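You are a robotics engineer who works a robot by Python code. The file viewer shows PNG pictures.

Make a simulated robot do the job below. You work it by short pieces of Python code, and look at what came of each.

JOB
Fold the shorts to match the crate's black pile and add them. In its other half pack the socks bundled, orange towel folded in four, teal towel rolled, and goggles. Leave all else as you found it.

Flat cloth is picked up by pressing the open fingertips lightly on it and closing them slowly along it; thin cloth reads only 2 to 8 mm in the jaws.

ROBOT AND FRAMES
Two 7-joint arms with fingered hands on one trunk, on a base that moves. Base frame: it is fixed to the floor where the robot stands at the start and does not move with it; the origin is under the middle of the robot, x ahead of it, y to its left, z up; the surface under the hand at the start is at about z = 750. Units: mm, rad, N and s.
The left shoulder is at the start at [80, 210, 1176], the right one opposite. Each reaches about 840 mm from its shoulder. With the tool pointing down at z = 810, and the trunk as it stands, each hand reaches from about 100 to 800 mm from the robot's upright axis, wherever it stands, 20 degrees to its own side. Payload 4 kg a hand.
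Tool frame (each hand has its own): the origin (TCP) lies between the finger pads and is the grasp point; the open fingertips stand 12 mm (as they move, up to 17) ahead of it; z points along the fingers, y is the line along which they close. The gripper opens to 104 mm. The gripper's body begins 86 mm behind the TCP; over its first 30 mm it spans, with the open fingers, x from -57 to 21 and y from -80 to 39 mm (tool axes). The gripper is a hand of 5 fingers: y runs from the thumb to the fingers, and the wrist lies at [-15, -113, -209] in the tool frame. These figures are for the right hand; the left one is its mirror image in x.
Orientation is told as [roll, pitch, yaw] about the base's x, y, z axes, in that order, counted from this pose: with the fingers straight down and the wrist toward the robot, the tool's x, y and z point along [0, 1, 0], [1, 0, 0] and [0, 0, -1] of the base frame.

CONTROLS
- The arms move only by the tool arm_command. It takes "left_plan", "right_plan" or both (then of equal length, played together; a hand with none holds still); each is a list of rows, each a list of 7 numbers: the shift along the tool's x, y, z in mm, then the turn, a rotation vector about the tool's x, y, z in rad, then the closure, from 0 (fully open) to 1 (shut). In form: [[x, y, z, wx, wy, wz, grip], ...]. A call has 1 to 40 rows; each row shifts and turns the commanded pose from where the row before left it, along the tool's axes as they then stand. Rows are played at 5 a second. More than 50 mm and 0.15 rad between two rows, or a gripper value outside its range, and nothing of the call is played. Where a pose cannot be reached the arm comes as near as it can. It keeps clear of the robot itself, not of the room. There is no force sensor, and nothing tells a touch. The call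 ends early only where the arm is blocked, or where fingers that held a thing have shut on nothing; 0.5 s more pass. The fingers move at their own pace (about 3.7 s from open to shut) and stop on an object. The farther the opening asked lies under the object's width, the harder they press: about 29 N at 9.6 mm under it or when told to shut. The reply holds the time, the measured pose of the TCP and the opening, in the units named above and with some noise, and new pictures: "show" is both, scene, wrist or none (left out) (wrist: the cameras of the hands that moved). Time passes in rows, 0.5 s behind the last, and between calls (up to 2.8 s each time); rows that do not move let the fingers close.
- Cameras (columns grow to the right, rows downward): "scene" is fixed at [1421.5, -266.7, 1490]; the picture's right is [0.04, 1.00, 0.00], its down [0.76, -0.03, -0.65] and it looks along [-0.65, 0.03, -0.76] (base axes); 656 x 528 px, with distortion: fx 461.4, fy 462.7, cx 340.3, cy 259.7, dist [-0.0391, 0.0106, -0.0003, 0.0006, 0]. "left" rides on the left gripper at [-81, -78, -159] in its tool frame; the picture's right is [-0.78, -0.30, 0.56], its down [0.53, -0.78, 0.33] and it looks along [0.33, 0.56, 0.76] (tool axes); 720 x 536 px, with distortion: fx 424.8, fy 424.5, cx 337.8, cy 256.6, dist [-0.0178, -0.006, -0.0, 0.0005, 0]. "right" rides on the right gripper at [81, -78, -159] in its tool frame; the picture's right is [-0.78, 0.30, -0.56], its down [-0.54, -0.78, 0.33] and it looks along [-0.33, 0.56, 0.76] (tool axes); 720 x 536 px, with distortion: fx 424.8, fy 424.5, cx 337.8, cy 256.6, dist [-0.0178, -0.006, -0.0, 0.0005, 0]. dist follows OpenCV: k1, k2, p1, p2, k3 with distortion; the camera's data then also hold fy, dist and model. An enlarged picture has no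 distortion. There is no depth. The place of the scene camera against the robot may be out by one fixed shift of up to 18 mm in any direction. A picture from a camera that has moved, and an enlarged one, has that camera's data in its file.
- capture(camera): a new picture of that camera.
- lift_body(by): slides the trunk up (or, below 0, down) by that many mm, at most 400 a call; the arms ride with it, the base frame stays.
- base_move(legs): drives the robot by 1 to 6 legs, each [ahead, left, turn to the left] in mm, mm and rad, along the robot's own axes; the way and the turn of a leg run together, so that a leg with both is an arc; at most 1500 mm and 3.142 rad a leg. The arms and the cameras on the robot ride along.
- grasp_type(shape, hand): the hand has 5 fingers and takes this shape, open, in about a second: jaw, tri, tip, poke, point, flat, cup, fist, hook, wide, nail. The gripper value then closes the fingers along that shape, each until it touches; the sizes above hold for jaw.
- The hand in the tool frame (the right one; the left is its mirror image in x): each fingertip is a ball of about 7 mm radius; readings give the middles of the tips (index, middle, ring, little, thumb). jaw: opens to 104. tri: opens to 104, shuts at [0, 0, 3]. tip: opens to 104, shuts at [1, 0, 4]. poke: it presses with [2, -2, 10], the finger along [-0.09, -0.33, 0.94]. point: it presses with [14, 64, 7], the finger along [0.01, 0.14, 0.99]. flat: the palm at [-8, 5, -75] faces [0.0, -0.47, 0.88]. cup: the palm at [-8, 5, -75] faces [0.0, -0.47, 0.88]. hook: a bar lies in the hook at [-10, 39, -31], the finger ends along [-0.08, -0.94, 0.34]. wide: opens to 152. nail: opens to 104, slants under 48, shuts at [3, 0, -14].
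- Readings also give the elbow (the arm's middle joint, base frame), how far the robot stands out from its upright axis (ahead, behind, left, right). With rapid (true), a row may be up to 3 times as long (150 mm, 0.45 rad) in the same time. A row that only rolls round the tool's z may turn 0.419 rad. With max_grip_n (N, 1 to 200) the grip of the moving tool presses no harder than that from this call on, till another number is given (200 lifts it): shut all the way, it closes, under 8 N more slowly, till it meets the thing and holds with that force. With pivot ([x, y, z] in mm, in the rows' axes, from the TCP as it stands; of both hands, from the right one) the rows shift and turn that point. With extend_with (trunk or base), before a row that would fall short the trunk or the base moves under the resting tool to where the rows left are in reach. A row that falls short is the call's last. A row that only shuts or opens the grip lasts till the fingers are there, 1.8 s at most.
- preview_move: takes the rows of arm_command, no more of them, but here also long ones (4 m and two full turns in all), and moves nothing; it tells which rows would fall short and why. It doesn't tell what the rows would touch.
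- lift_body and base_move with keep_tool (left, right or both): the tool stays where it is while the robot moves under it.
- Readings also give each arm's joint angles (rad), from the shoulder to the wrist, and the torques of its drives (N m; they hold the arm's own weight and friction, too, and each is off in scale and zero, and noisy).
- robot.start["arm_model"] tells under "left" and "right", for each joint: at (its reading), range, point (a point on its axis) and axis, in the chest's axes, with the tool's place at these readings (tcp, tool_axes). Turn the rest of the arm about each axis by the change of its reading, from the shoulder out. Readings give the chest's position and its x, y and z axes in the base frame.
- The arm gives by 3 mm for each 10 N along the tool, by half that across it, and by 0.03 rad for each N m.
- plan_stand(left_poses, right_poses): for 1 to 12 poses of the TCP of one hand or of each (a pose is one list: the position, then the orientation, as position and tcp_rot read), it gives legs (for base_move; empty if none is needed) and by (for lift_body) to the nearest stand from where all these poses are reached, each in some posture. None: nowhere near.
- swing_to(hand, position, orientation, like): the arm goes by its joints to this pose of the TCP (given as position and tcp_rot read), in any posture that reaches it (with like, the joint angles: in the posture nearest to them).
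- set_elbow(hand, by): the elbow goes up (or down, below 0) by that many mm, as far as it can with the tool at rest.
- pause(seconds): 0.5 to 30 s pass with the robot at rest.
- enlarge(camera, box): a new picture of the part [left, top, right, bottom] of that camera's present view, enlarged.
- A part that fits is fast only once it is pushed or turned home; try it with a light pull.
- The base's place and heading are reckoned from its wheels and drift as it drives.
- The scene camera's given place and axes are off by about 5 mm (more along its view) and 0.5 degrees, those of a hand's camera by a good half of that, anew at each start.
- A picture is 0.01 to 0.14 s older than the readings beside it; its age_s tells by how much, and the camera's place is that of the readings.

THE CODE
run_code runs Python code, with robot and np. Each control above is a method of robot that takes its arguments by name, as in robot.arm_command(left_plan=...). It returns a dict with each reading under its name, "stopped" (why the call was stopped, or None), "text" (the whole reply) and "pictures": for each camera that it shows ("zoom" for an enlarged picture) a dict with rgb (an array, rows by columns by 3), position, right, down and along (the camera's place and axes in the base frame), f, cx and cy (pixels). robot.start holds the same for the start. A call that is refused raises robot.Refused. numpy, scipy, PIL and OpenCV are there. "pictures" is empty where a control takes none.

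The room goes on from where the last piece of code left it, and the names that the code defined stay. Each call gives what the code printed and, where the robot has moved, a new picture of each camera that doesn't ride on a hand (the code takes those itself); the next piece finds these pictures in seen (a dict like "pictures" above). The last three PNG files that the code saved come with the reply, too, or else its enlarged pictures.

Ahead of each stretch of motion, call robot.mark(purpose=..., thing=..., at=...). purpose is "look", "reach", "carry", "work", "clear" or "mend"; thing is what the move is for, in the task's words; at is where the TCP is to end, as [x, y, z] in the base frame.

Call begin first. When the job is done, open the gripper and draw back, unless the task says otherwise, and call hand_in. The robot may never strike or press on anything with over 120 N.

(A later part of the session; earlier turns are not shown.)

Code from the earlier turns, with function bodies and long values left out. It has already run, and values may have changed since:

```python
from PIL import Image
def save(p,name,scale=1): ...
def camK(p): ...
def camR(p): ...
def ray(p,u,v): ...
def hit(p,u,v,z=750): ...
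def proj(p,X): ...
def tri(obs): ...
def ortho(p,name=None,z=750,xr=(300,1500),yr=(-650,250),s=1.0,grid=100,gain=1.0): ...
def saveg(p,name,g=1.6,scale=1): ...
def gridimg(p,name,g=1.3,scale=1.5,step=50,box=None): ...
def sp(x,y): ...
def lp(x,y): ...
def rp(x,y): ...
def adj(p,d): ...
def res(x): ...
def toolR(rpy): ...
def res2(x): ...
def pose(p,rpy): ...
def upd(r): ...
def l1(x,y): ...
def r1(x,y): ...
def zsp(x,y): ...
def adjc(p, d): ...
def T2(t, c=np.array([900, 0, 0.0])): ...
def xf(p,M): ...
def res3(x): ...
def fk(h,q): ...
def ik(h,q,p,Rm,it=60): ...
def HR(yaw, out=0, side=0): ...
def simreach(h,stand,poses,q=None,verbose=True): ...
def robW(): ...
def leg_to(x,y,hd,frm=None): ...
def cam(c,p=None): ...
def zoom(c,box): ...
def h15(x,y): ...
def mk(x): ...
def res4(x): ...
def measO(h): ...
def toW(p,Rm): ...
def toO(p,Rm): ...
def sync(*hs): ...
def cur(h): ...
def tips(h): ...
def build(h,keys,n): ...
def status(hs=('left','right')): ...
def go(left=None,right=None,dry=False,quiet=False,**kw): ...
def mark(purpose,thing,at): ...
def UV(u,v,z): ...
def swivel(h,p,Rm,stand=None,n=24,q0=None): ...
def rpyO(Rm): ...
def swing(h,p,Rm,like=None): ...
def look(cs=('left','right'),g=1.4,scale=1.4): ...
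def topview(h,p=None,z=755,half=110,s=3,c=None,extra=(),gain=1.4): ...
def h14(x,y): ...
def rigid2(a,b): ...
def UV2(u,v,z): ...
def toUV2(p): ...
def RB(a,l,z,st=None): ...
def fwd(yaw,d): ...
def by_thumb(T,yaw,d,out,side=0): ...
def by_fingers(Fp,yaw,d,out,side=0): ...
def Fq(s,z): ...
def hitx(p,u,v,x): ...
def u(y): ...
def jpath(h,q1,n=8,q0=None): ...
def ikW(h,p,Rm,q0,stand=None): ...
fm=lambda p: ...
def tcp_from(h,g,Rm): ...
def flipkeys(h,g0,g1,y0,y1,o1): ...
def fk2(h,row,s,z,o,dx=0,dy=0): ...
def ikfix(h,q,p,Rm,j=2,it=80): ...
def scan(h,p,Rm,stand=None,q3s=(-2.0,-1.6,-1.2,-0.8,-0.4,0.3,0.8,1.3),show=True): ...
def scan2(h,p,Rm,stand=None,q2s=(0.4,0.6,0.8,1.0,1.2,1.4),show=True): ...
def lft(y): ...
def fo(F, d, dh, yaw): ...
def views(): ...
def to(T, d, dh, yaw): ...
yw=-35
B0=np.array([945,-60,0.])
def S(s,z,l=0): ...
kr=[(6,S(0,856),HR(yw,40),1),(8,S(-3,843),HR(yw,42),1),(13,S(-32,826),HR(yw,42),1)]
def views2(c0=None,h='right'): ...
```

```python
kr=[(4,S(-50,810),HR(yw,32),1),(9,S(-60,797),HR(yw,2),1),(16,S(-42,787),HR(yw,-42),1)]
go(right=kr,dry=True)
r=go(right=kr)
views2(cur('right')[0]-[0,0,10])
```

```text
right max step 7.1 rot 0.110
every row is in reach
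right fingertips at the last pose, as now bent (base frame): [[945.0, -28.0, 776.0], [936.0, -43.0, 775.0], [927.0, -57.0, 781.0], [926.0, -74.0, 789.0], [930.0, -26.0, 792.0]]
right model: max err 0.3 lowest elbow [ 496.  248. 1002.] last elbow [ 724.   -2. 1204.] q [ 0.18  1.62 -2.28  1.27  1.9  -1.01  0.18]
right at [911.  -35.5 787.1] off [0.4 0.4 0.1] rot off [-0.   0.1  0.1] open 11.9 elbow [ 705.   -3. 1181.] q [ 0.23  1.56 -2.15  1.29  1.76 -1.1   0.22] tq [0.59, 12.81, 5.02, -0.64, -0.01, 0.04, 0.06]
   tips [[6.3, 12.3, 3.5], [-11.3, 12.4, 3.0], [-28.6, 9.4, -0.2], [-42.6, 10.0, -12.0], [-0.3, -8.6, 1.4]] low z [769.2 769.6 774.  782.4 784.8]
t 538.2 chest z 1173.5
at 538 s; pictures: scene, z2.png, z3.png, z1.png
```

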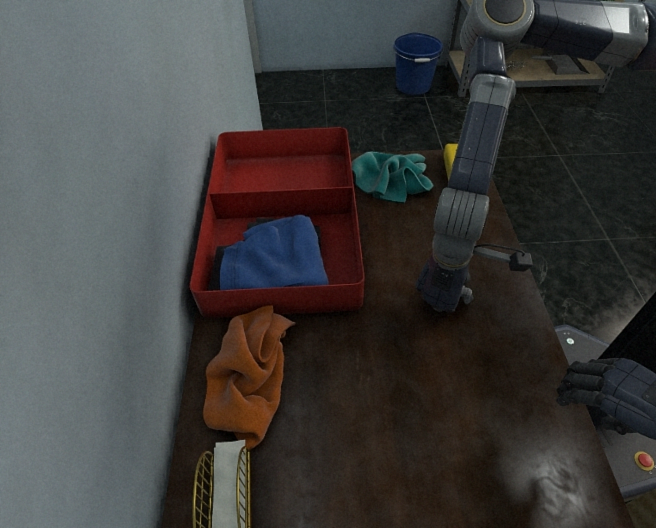

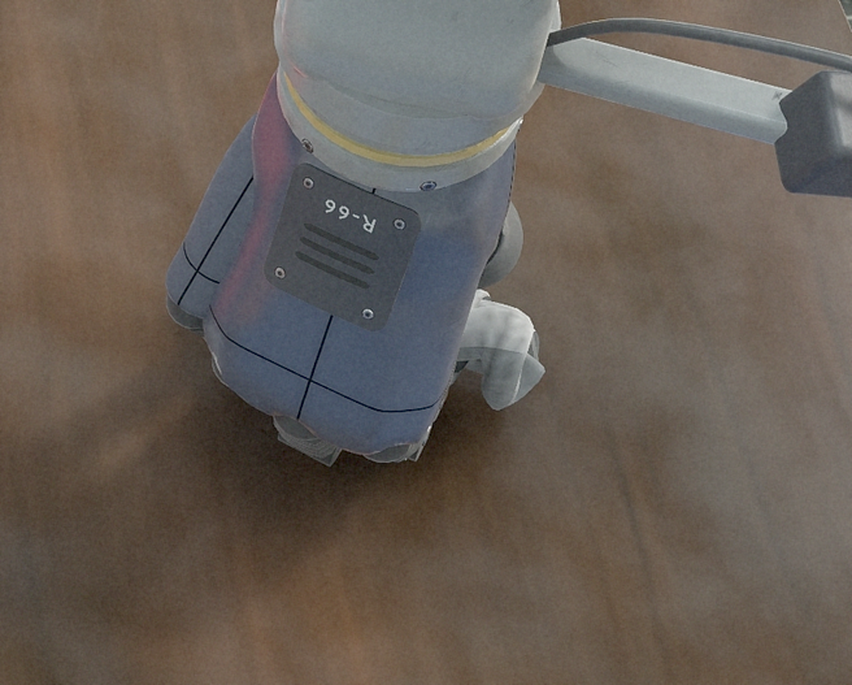

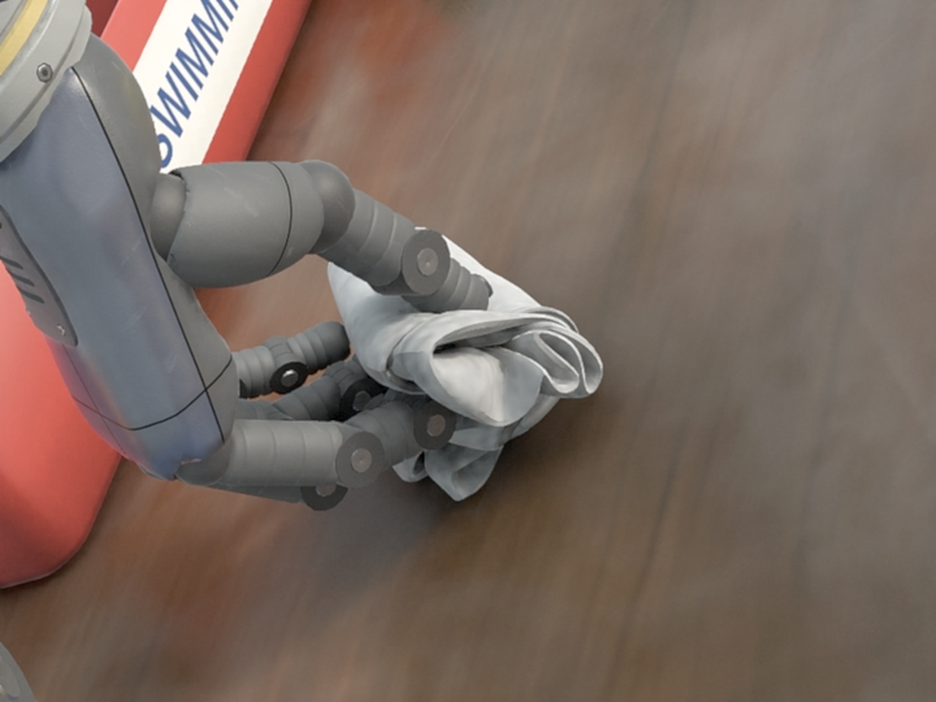

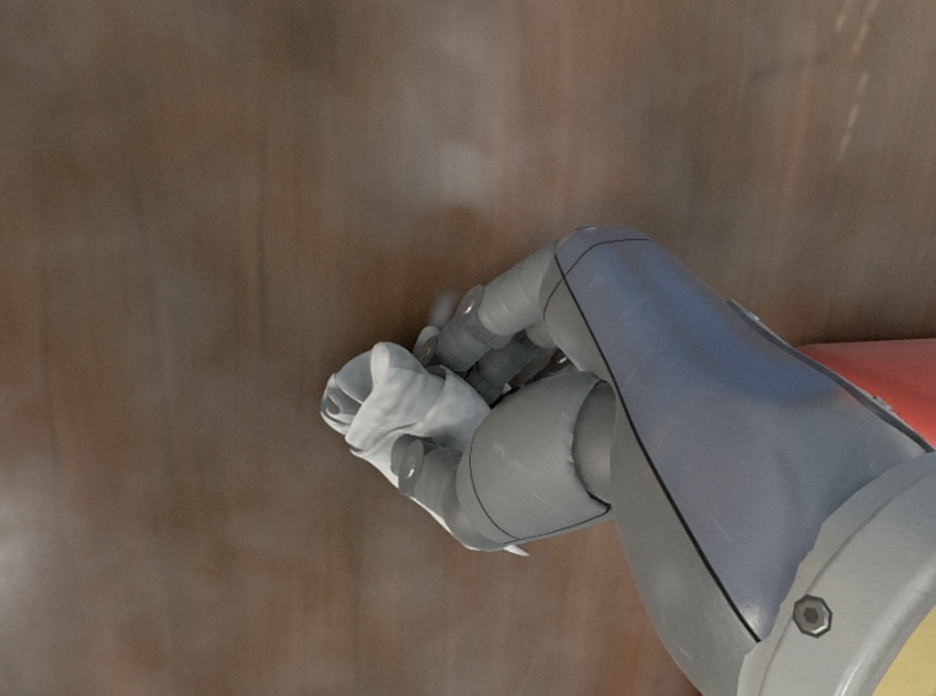

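```python
print(tips('right').round())
kr=[(5,*by_thumb(S(-44,789),yw,38,-20)),(10,*by_thumb(S(-38,778),yw,62,4))]
r=go(right=kr,max_grip_n=200)
views2(cur('right')[0]-20*u(yw)-[0,0,10])
Image.fromarray(topview('right',half=80,s=5,z=765,c=[915,-35,0])).save('z2.png')
```

```text
[[920. -34. 776.]
 [910. -49. 777.]
 [900. -63. 781.]
 [899. -79. 789.]
 [905. -32. 792.]]
right at [939.  -55.8 783.5] off [0.  0.  0.3] rot off [-0.  -0.   0.3] open 48.2 elbow [ 564.   54. 1126.] q [ 0.75  1.37 -2.14  1.74  0.67 -0.44  0.8 ] tq [0.31, 9.44, 6.95, 2.23, -0.24, 1.07, -0.03]
   tips [[6.3, 30.8, 3.9], [-10.5, 31.0, 4.0], [-28.0, 30.6, 0.2], [-43.0, 34.0, -11.8], [0.0, -32.7, 3.3]] low z [774.8 774.7 778.4 790.6 770.9]
t 540.8 chest z 1174.8
at 543 s; pictures: scene, z3.png, z1.png, z2.png
```

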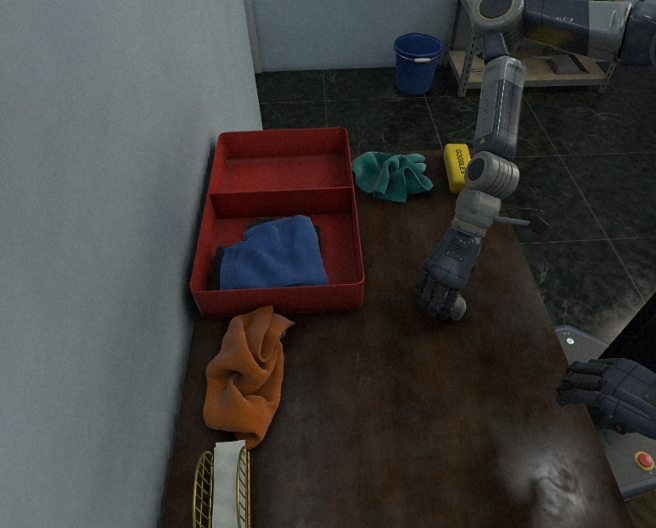

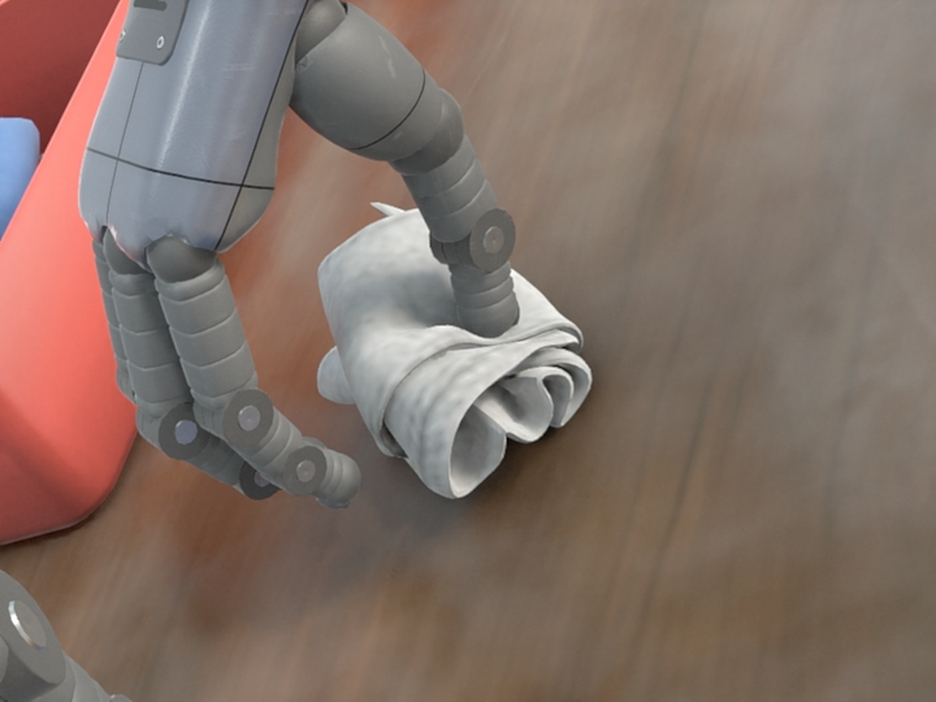

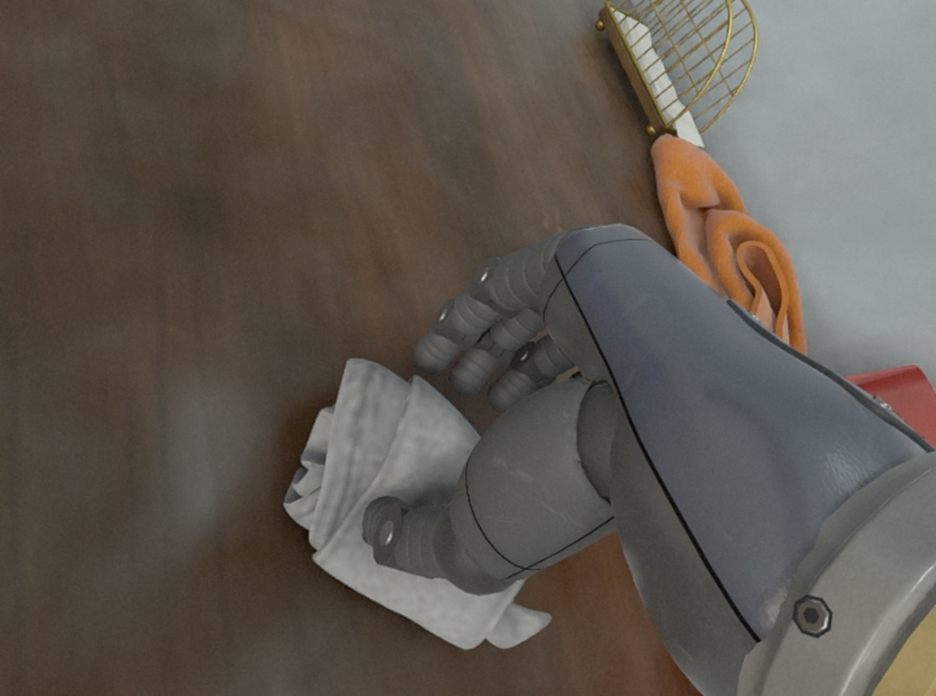

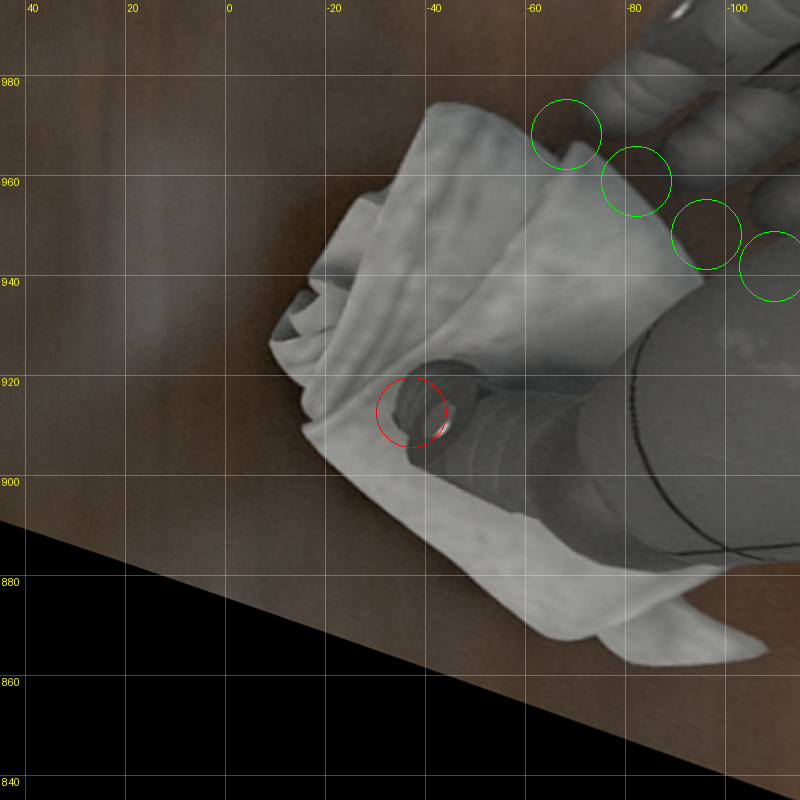

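```python
yw=-39
C=np.array([921,-53,0.])+7*lft(yw)
mark('reach','bundled socks',C+[0,0,763])
gg=lambda d: float(np.clip(1-(d-14)/104,0,1))
kr=[(3,cur('right')[0]+[-3,2,18],None,gg(76)),(8,C+[0,0,800],HR(yw,0),gg(102)),(12,C+[0,0,762.5],HR(yw,0),gg(102)),(23,None,None,gg(40)),(25,None,None,1)]
go(right=kr,dry=True)
r=go(right=kr,max_grip_n=6)
views2(cur('right')[0]+[0,0,5])
```

```text
right max step 12.9 rot 0.020
every row is in reach
right fingertips at the last pose, as now bent (base frame): [[980.0, -55.0, 758.0], [970.0, -68.0, 758.0], [959.0, -82.0, 762.0], [953.0, -96.0, 774.0], [926.0, -23.0, 759.0]]
right model: max err 0.2 lowest elbow [ 567.   56. 1115.] last elbow [ 567.   56. 1115.] q [ 0.75  1.33 -2.16  1.72  0.65 -0.52  0.85]
right at [925.7 -47.  764.4] off [0.3 0.6 1.9] rot off [0.2 0.  0.1] open 27.7 elbow [ 566.   54. 1117.] q [ 0.74  1.34 -2.16  1.73  0.65 -0.52  0.86] tq [0.19, 8.59, 4.71, 1.81, -0.17, 0.47, -0.02]
   tips [[6.3, 19.9, 4.4], [-10.4, 20.7, 3.5], [-28.2, 17.4, 1.5], [-43.2, 20.2, -12.4], [0.2, -17.0, 1.4]] low z [753.  753.8 755.8 769.7 756. ]
t 551.1 chest z 1175.9
at 551 s; pictures: scene, z2.png, z3.png, z1.png
```

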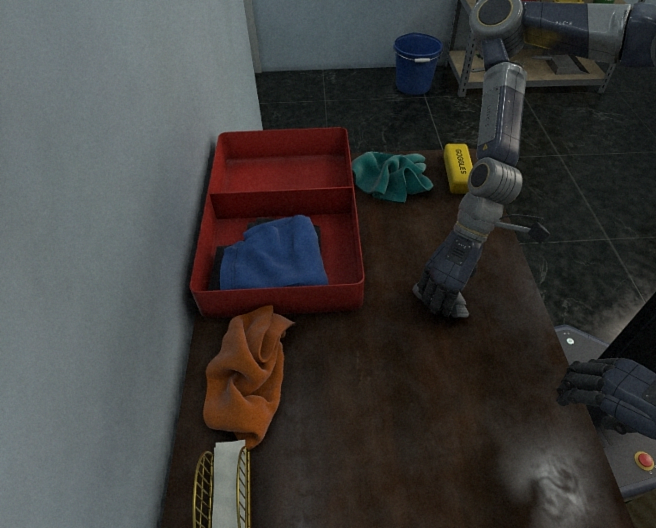

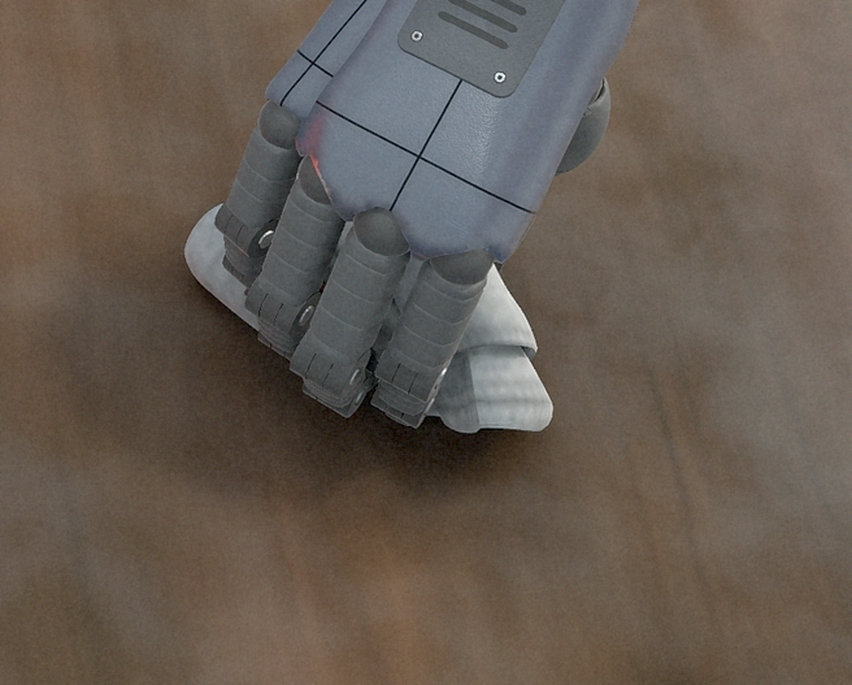

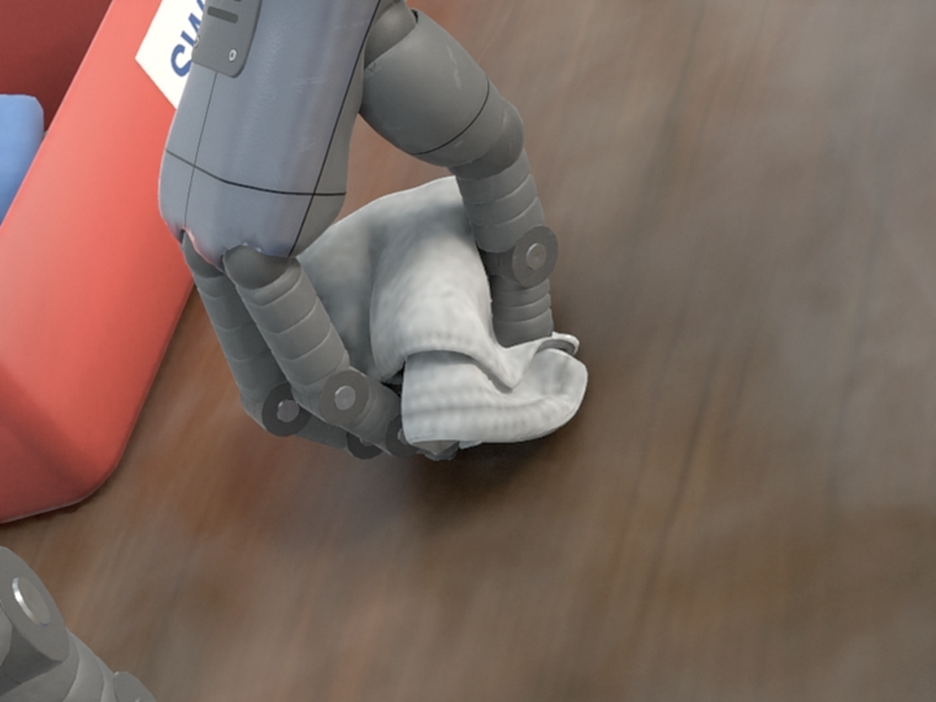

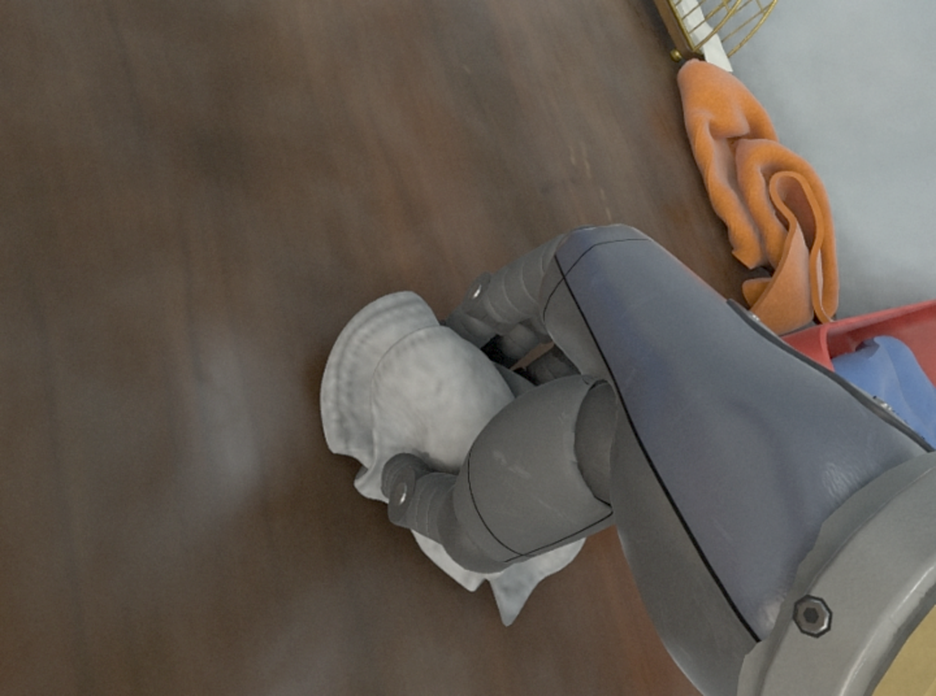

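```python
mark('carry','bundled socks',[612,-275,772])
kr=[(4,C+[-5,-5,820],None,1),(12,[800,-130,885],HR(-75,0),1)]
r=go(right=kr)
views2(cur('right')[0]+[0,0,0])
for st in [(929,405,-48,1176),(929,405,-42,1176),(929,405,-42,1110),(932,395,-42,1110)]:
    print(st)
    simreach('right',st,[([700,-200,885],HR(-95,-5)),([612,-280,870],HR(-95,-14)),([612,-278,772],HR(-95,-14))])
```

```text
right at [ 800.7 -130.6  885. ] off [ 0.7 -0.6  0. ] rot off [0.2 0.2 0.5] open 15.9 elbow [ 506.  104. 1201.] q [ 1.    1.63 -1.93  1.85  0.92 -0.81  1.09] tq [-0.01, 9.77, 6.75, -0.43, -0.43, 0.52, 0.05]
   tips [[6.1, 12.8, 3.0], [-10.8, 14.0, 4.1], [-28.0, 11.5, 1.0], [-42.9, 12.4, -11.6], [0.3, -11.4, 2.1]] low z [874.9 873.9 877.  889.6 876. ]
t 554.5 chest z 1175.7
(929, 405, -48, 1176)
right [ 700 -200  885] err 0.1 elbow [ 580.   90. 1303.] q [ 1.8   1.96 -2.26  1.78  1.25 -0.46  1.07]
right [ 612 -280  870] err 0.0 elbow [ 575.   50. 1231.] q [ 1.68  1.72 -2.14  1.11  1.91 -0.75  0.16]
right [ 612 -278  772] err 0.3 elbow [ 581.   32. 1169.] q [ 1.63  1.5  -2.22  0.98  1.84 -0.61  0.14]
(929, 405, -42, 1176)
right [ 700 -200  885] err 0.1 elbow [ 636.   65. 1345.] q [ 1.79  2.11 -2.51  1.78  1.3  -0.22  1.16]
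right [ 612 -280  870] err 0.0 elbow [ 602.   40. 1252.] q [ 1.78  1.78 -2.28  1.1   2.12 -0.68  0.03]
right [ 612 -278  772] err 0.3 elbow [ 604.   21. 1186.] q [ 1.73  1.56 -2.35  0.97  2.06 -0.54  0.01]
(929, 405, -42, 1110)
right [ 700 -200  885] err 32.7 elbow [ 630.   78. 1281.] q [ 1.84  2.13 -2.26  1.7   1.74 -0.54  0.71]
right [ 612 -280  870] err 0.0 elbow [ 605.   56. 1220.] q [ 1.82  1.91 -2.2   1.14  2.17 -0.8   0.02]
right [ 612 -278  772] err 0.2 elbow [ 600.   35. 1166.] q [ 1.77  1.71 -2.3   1.08  2.08 -0.63  0.04]
(932, 395, -42, 1110)
right [ 700 -200  885] err 45.8 elbow [ 639.   59. 1282.] q [ 1.8   2.13 -2.29  1.69  1.75 -0.55  0.73]
right [ 612 -280  870] err 0.0 elbow [ 611.   51. 1231.] q [ 1.83  1.94 -2.25  1.18  2.23 -0.76 -0.  ]
right [ 612 -278  772] err 0.2 elbow [ 604.   28. 1176.] q [ 1.78  1.74 -2.36  1.12  2.14 -0.59  0.02]
at 554 s; pictures: scene, z2.png, z3.png, z1.png
```

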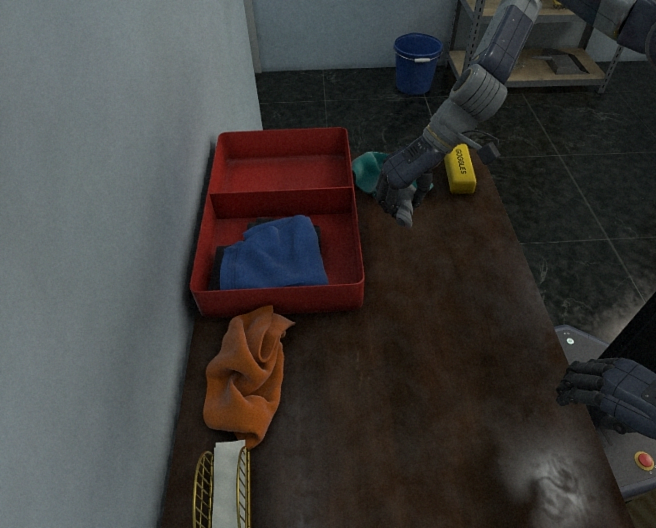

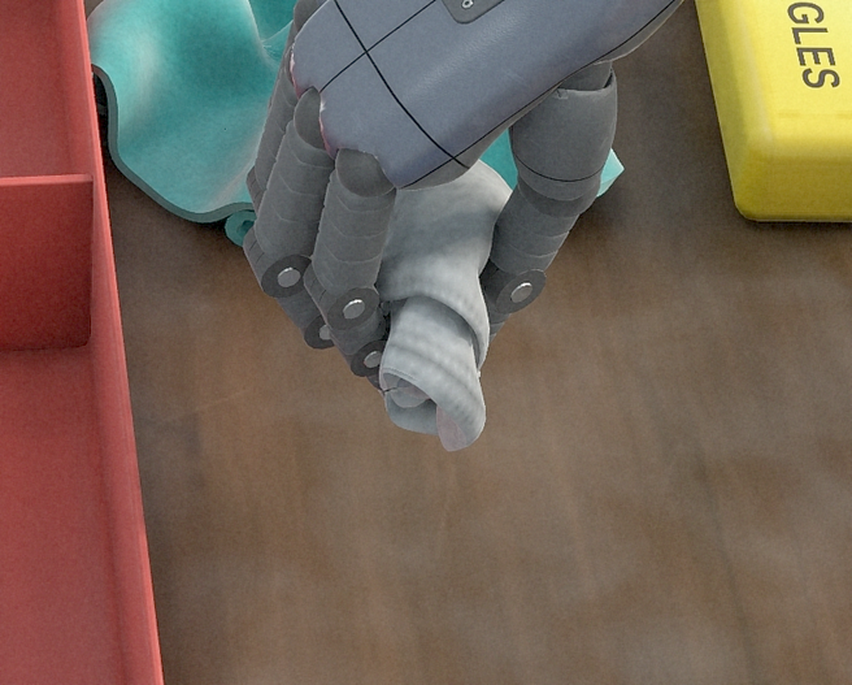

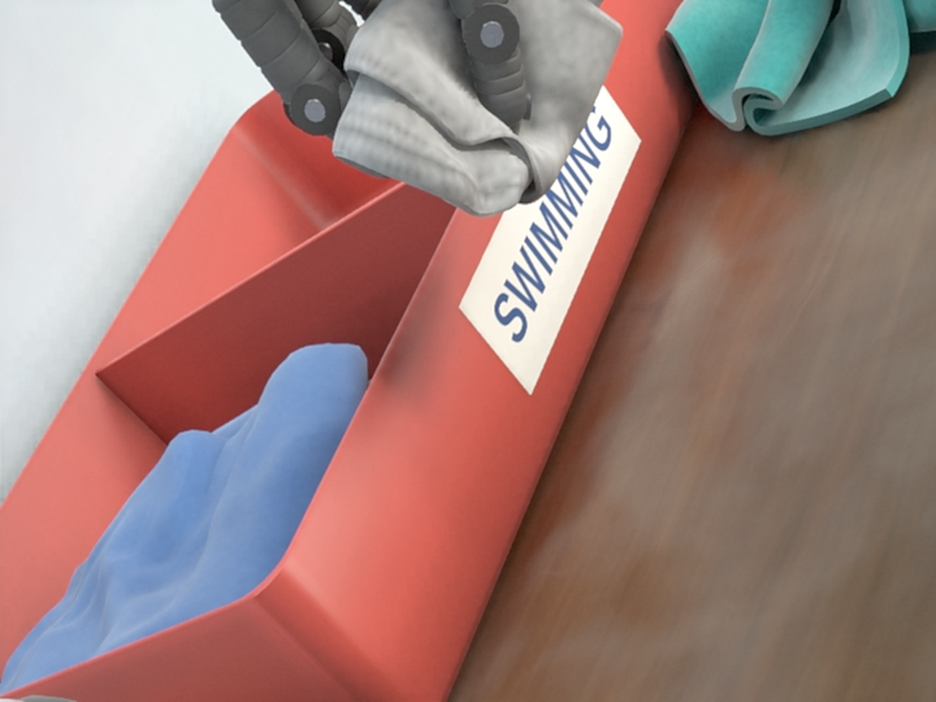

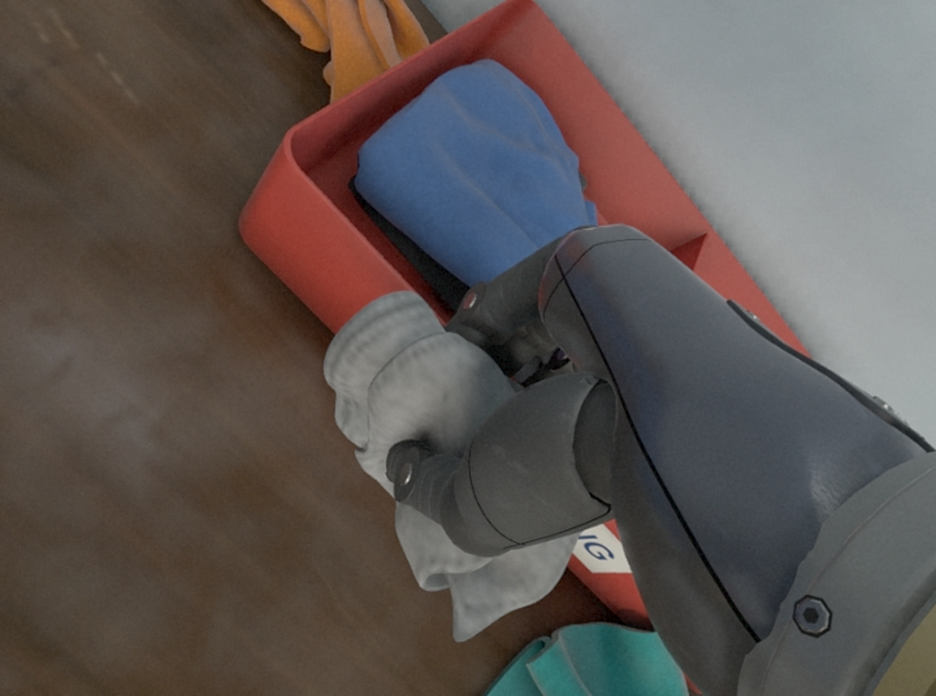

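```python
kr=[(8,[640,-262,885],HR(-90,-10),1),(11,[616,-276,860],HR(-91,-15),1),(17,[616,-274,772],HR(-91,-16),1)]
go(right=kr,dry=True)
```

```text
right max step 36.8 rot 0.039
every row is in reach
right fingertips at the last pose, as now bent (base frame): [[657.0, -290.0, 766.0], [640.0, -291.0, 765.0], [623.0, -289.0, 769.0], [608.0, -294.0, 781.0], [651.0, -266.0, 774.0]]
right model: max err 0.2 lowest elbow [ 568.   55. 1115.] last elbow [ 568.   55. 1115.] q [ 0.74  1.34 -1.89  0.59  1.68 -0.84  0.09]
at 554 s; pictures: scene
```

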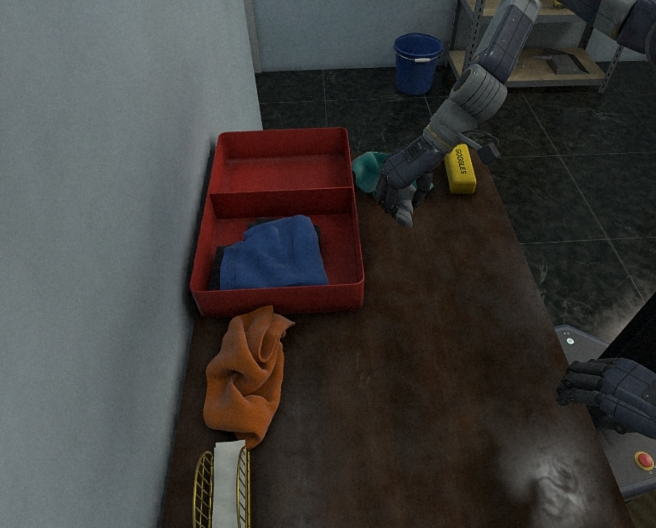

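```python
r=go(right=kr)
saveg(zoom('scene',[260,110,380,220]),'z2.png',1.5,1.3); saveg(cam('right'),'z1.png',1.5,1.3)
```

```text
right at [ 616.9 -274.8  772.2] off [ 0.9 -0.8  0.2] rot off [0.1 0.2 0.4] open 13.0 elbow [ 564.   57. 1112.] q [ 0.75  1.34 -1.86  0.61  1.63 -0.85  0.1 ] tq [0.7, 15.31, 3.49, -0.47, -0.07, 0.9, 0.03]
   tips [[6.6, 12.5, 3.4], [-11.5, 13.1, 2.3], [-27.7, 9.2, -0.5], [-42.8, 10.5, -11.7], [0.2, -11.4, 2.2]] low z [758.4 759.4 763.2 773.7 766.2]
t 558.3 chest z 1176.6
at 558 s; pictures: scene, z2.png, z1.png
```

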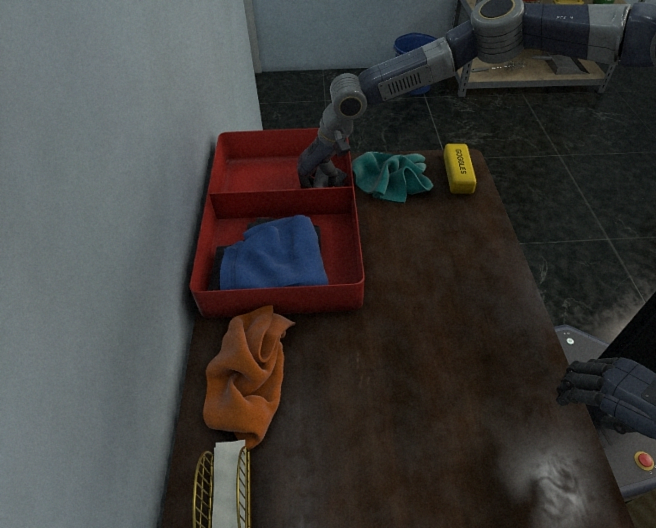

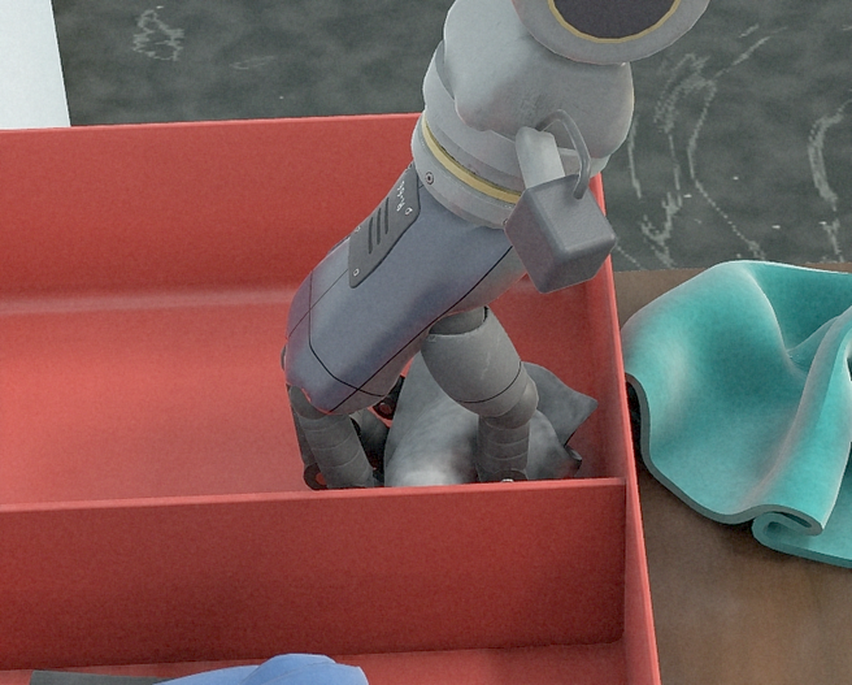

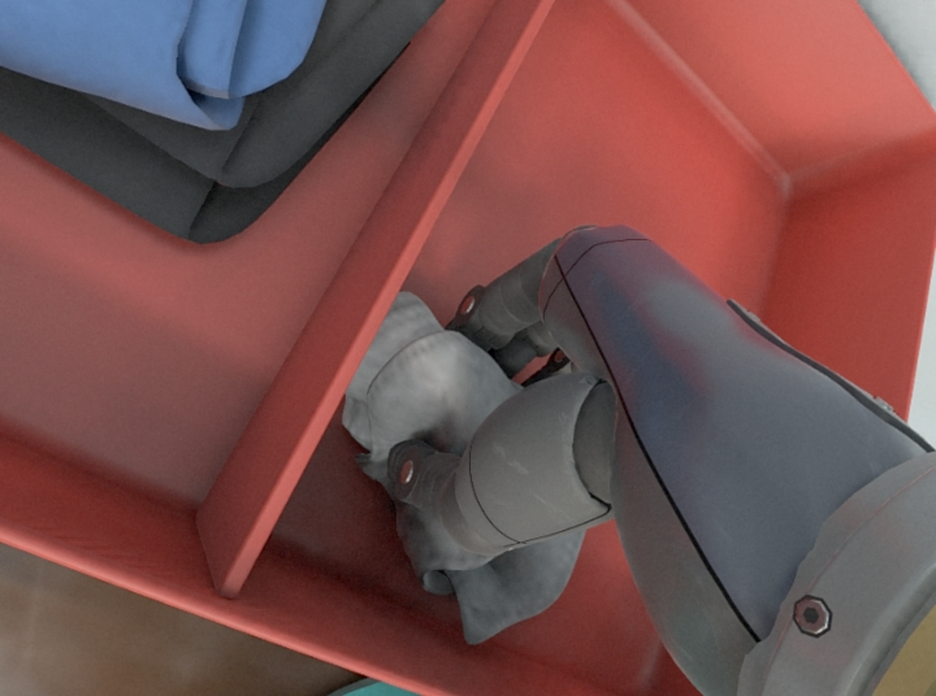

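```python
mark('clear','bundled socks',[650,-285,900])
p,Rm=cur('right')
kr=[(9,p+[0,-7,5],HR(-91,-11),gg(76)),(14,p+[0,-9,80],HR(-91,-9),gg(76)),(18,[640,-285,905],HR(-85,-4),gg(76))]
r=go(right=kr,max_grip_n=200)
saveg(zoom('scene',[260,110,380,220]),'z2.png',1.5,1.3); saveg(cam('right'),'z1.png',1.5,1.3)
Image.fromarray(topview('right',half=110,s=3.5,z=770,c=[590,-300,0])).save('o1.png')
```

```text
right at [ 641.4 -286.2  905.1] off [ 1.4 -1.2  0.1] rot off [-0.   0.2  0.1] open 60.0 elbow [ 519.   88. 1193.] q [ 0.93  1.61 -1.85  1.05  1.6  -0.78  0.27] tq [0.07, 13.74, 6.83, -2.23, -0.02, 1.04, -0.03]
   tips [[6.3, 38.0, 3.2], [-11.0, 38.1, 3.9], [-26.9, 38.2, -1.1], [-43.1, 40.9, -12.0], [-1.1, -37.5, 3.4]] low z [892.2 891.6 896.6 907.4 897.3]
t 562.5 chest z 1175.7
at 562 s; pictures: scene, z2.png, z1.png, o1.png
```

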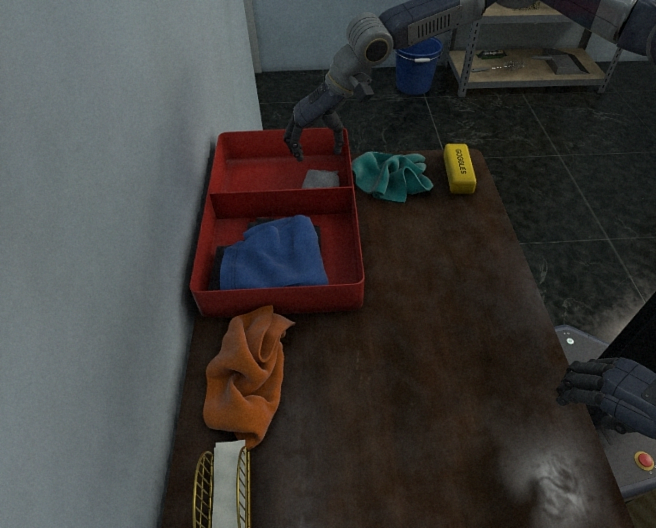

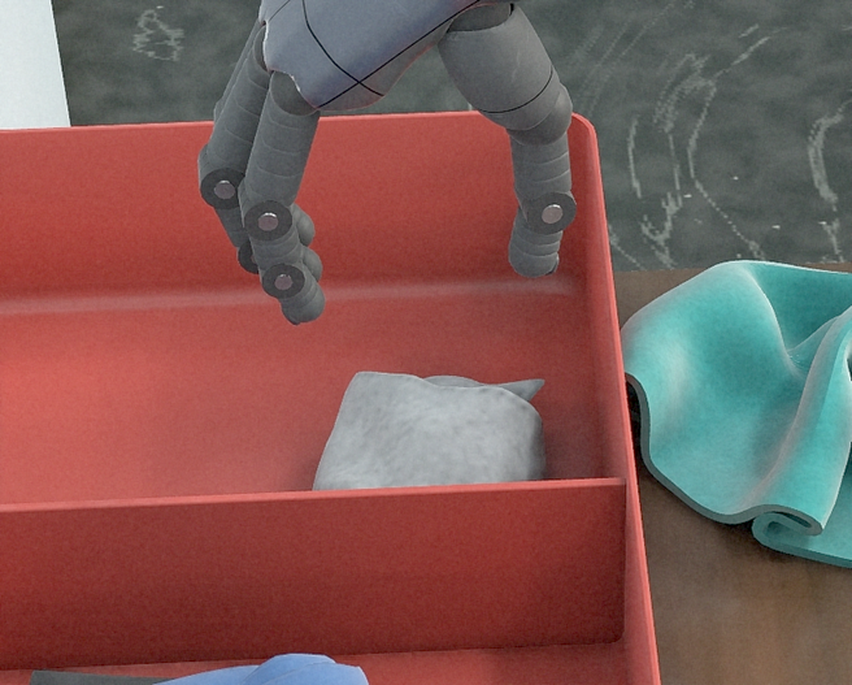

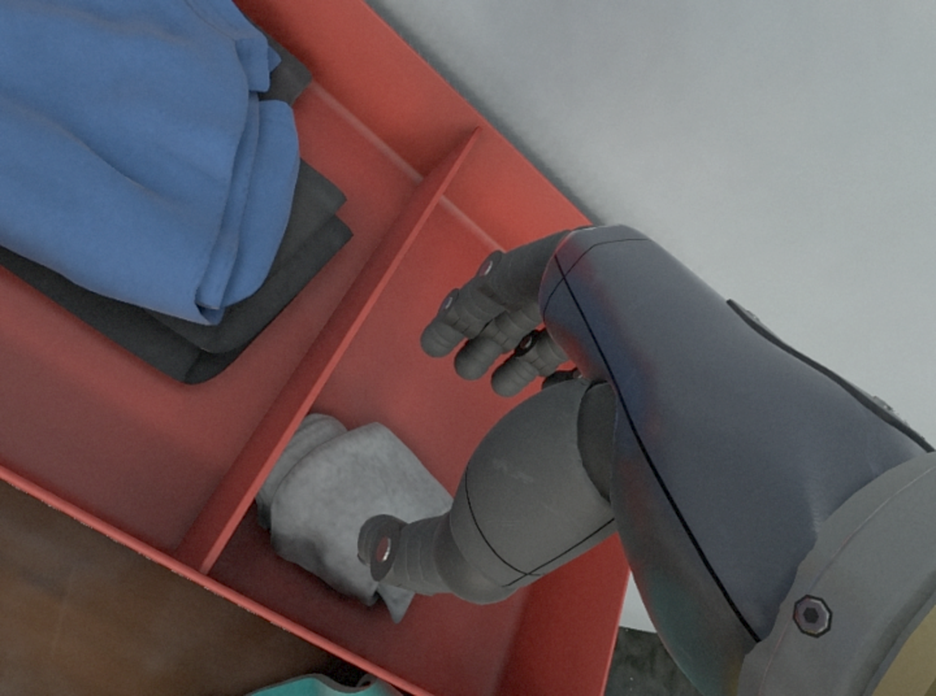

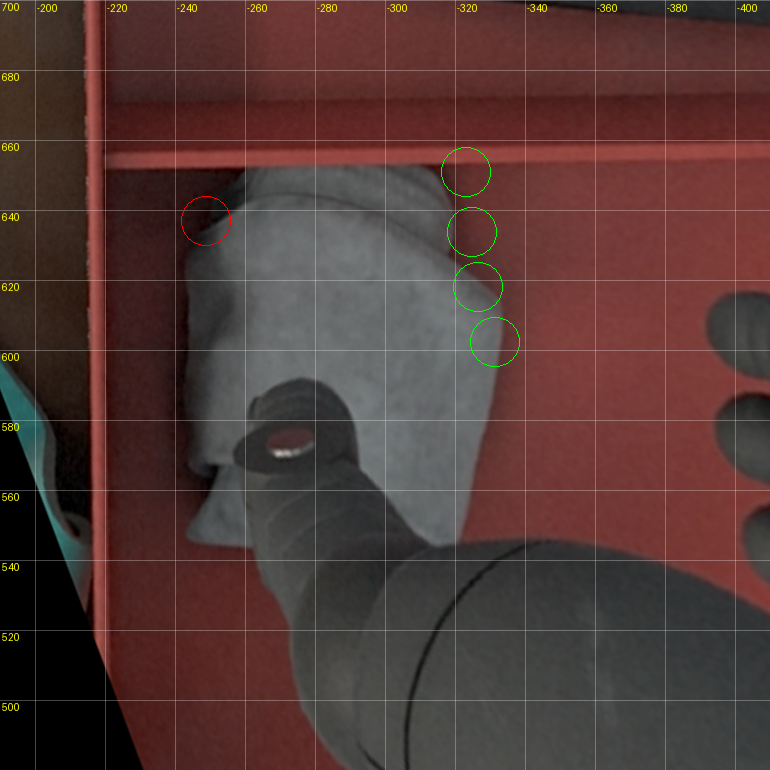

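```python
status()
import inspect
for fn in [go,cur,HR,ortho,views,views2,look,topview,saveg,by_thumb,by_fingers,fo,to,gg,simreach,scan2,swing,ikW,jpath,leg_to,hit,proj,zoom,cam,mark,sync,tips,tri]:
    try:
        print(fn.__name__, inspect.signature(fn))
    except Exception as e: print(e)
ps=cam('scene')
saveg(ps,'s0',1.0,1.6)
```

```text
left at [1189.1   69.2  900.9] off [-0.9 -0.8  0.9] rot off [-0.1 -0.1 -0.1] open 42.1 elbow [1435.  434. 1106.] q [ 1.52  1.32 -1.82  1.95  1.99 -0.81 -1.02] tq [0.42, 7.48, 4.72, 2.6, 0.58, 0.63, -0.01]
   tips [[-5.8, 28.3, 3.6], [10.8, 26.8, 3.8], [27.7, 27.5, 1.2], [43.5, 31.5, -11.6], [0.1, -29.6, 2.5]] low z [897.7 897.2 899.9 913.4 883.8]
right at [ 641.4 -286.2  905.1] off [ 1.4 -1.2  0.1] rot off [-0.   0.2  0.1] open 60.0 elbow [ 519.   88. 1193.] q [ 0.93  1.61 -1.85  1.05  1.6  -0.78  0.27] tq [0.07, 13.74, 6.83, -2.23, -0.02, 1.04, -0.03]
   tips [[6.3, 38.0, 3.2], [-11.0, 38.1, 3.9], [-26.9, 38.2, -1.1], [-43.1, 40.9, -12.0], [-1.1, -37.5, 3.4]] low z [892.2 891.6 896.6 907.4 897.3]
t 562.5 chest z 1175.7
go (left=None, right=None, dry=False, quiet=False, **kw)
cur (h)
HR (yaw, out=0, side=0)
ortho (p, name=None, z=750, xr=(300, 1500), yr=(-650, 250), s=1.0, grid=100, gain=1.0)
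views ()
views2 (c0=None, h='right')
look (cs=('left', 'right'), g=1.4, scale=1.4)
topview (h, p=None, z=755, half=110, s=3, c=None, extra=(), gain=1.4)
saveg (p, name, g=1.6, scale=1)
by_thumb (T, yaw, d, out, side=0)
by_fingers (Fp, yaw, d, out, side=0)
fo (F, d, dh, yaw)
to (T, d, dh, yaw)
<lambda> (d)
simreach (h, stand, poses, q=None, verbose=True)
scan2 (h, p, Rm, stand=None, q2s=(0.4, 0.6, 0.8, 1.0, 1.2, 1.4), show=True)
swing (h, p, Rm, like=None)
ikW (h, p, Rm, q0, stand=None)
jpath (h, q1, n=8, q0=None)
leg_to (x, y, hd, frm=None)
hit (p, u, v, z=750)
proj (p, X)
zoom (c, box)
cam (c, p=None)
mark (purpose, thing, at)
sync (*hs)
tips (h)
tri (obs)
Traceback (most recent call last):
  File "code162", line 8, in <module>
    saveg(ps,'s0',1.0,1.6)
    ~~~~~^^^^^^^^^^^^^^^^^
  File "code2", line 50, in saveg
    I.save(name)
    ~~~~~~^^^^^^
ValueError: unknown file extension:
at 562 s; pictures: none, as the robot has not moved
```

```python
ps=cam('scene')
saveg(ps,'s0.png',1.0,1.6)
pz=zoom('scene',[180,250,400,480])
saveg(pz,'s1.png',1.0,1)
pl=cam('left')
saveg(pl,'s2.png',1.3,1.4)
print(pz['rgb'].shape)
```

```text
(527, 656, 3)
at 562 s; pictures: s0.png, s1.png, s2.png
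```

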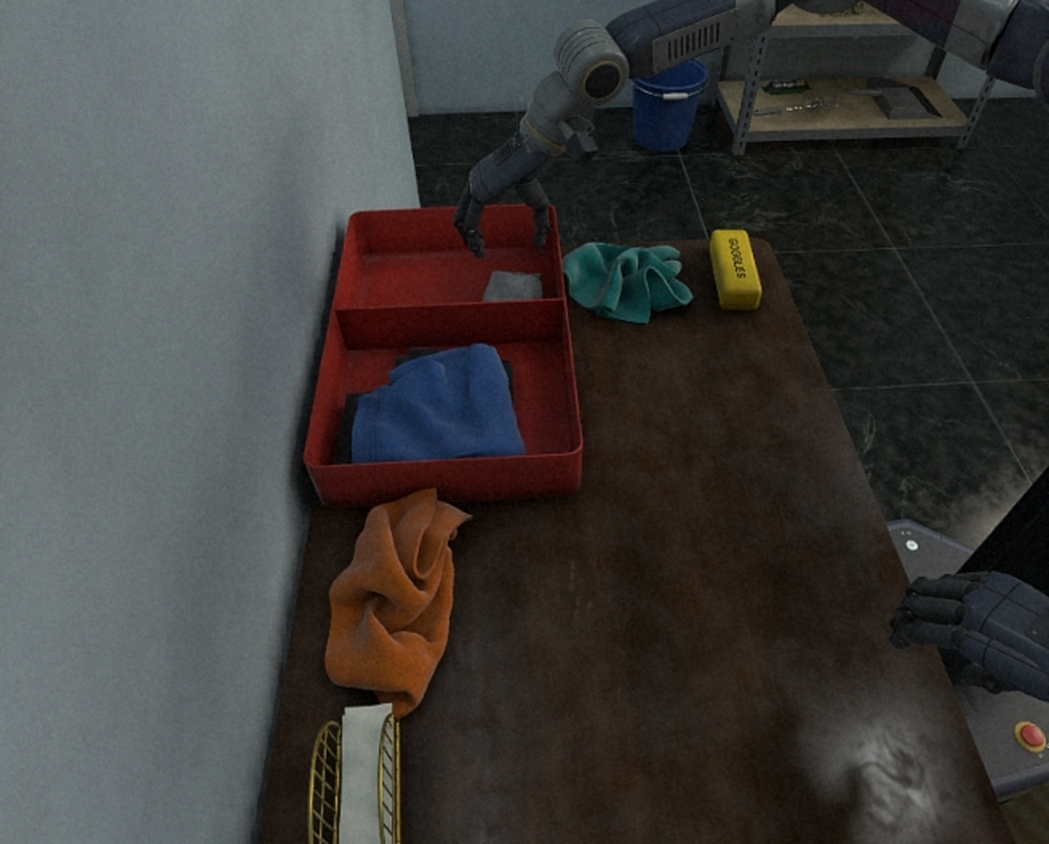

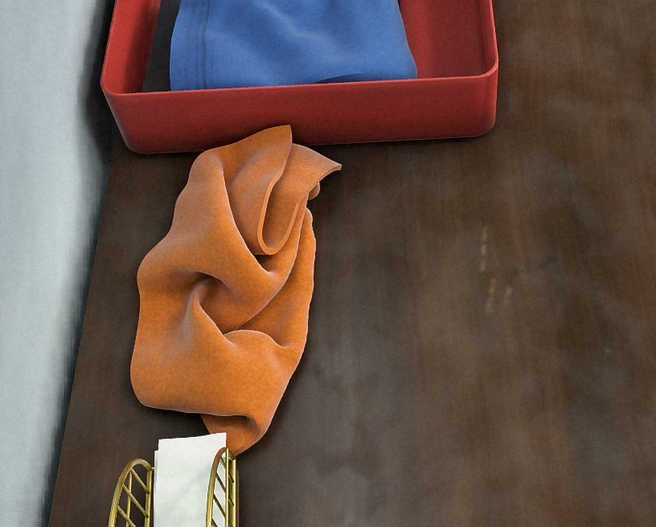

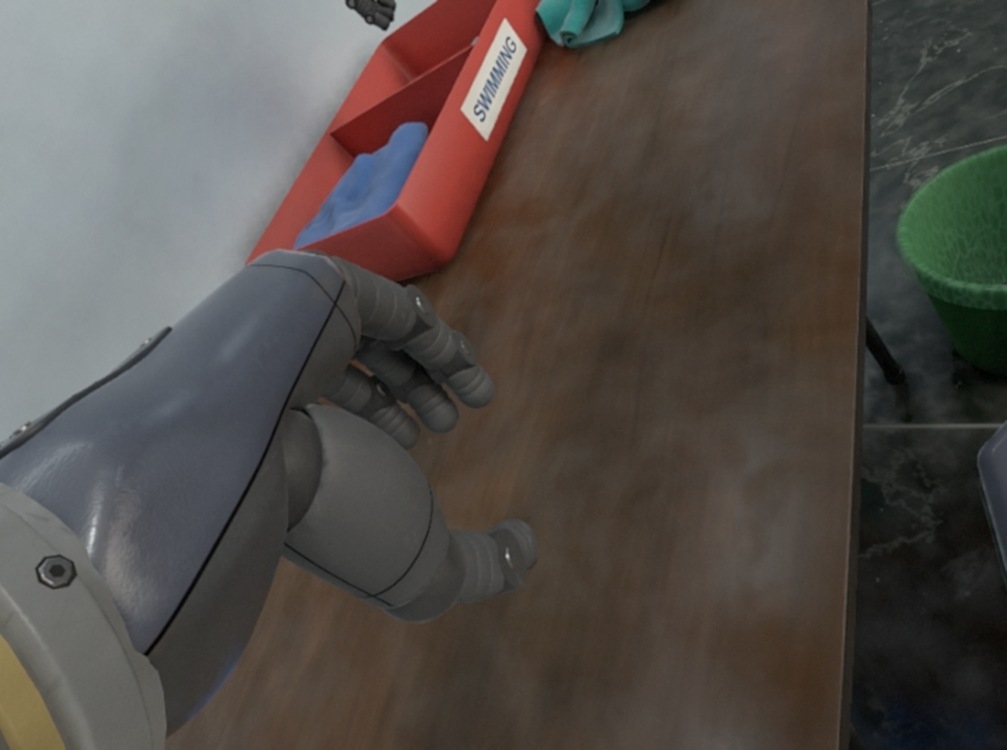

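```python
pz=zoom('scene',[195,295,315,455])
print(pz['rgb'].shape)
saveg(pz,'s1.png',1.2,1.8)
pz2=zoom('scene',[225,298,305,378])
saveg(pz2,'s2.png',1.2,1.8)
pt=zoom('scene',[345,140,440,210])
saveg(pt,'s3.png',1.2,1.6)
```

```text
(527, 656, 3)
at 562 s; pictures: s1.png, s2.png, s3.png
```

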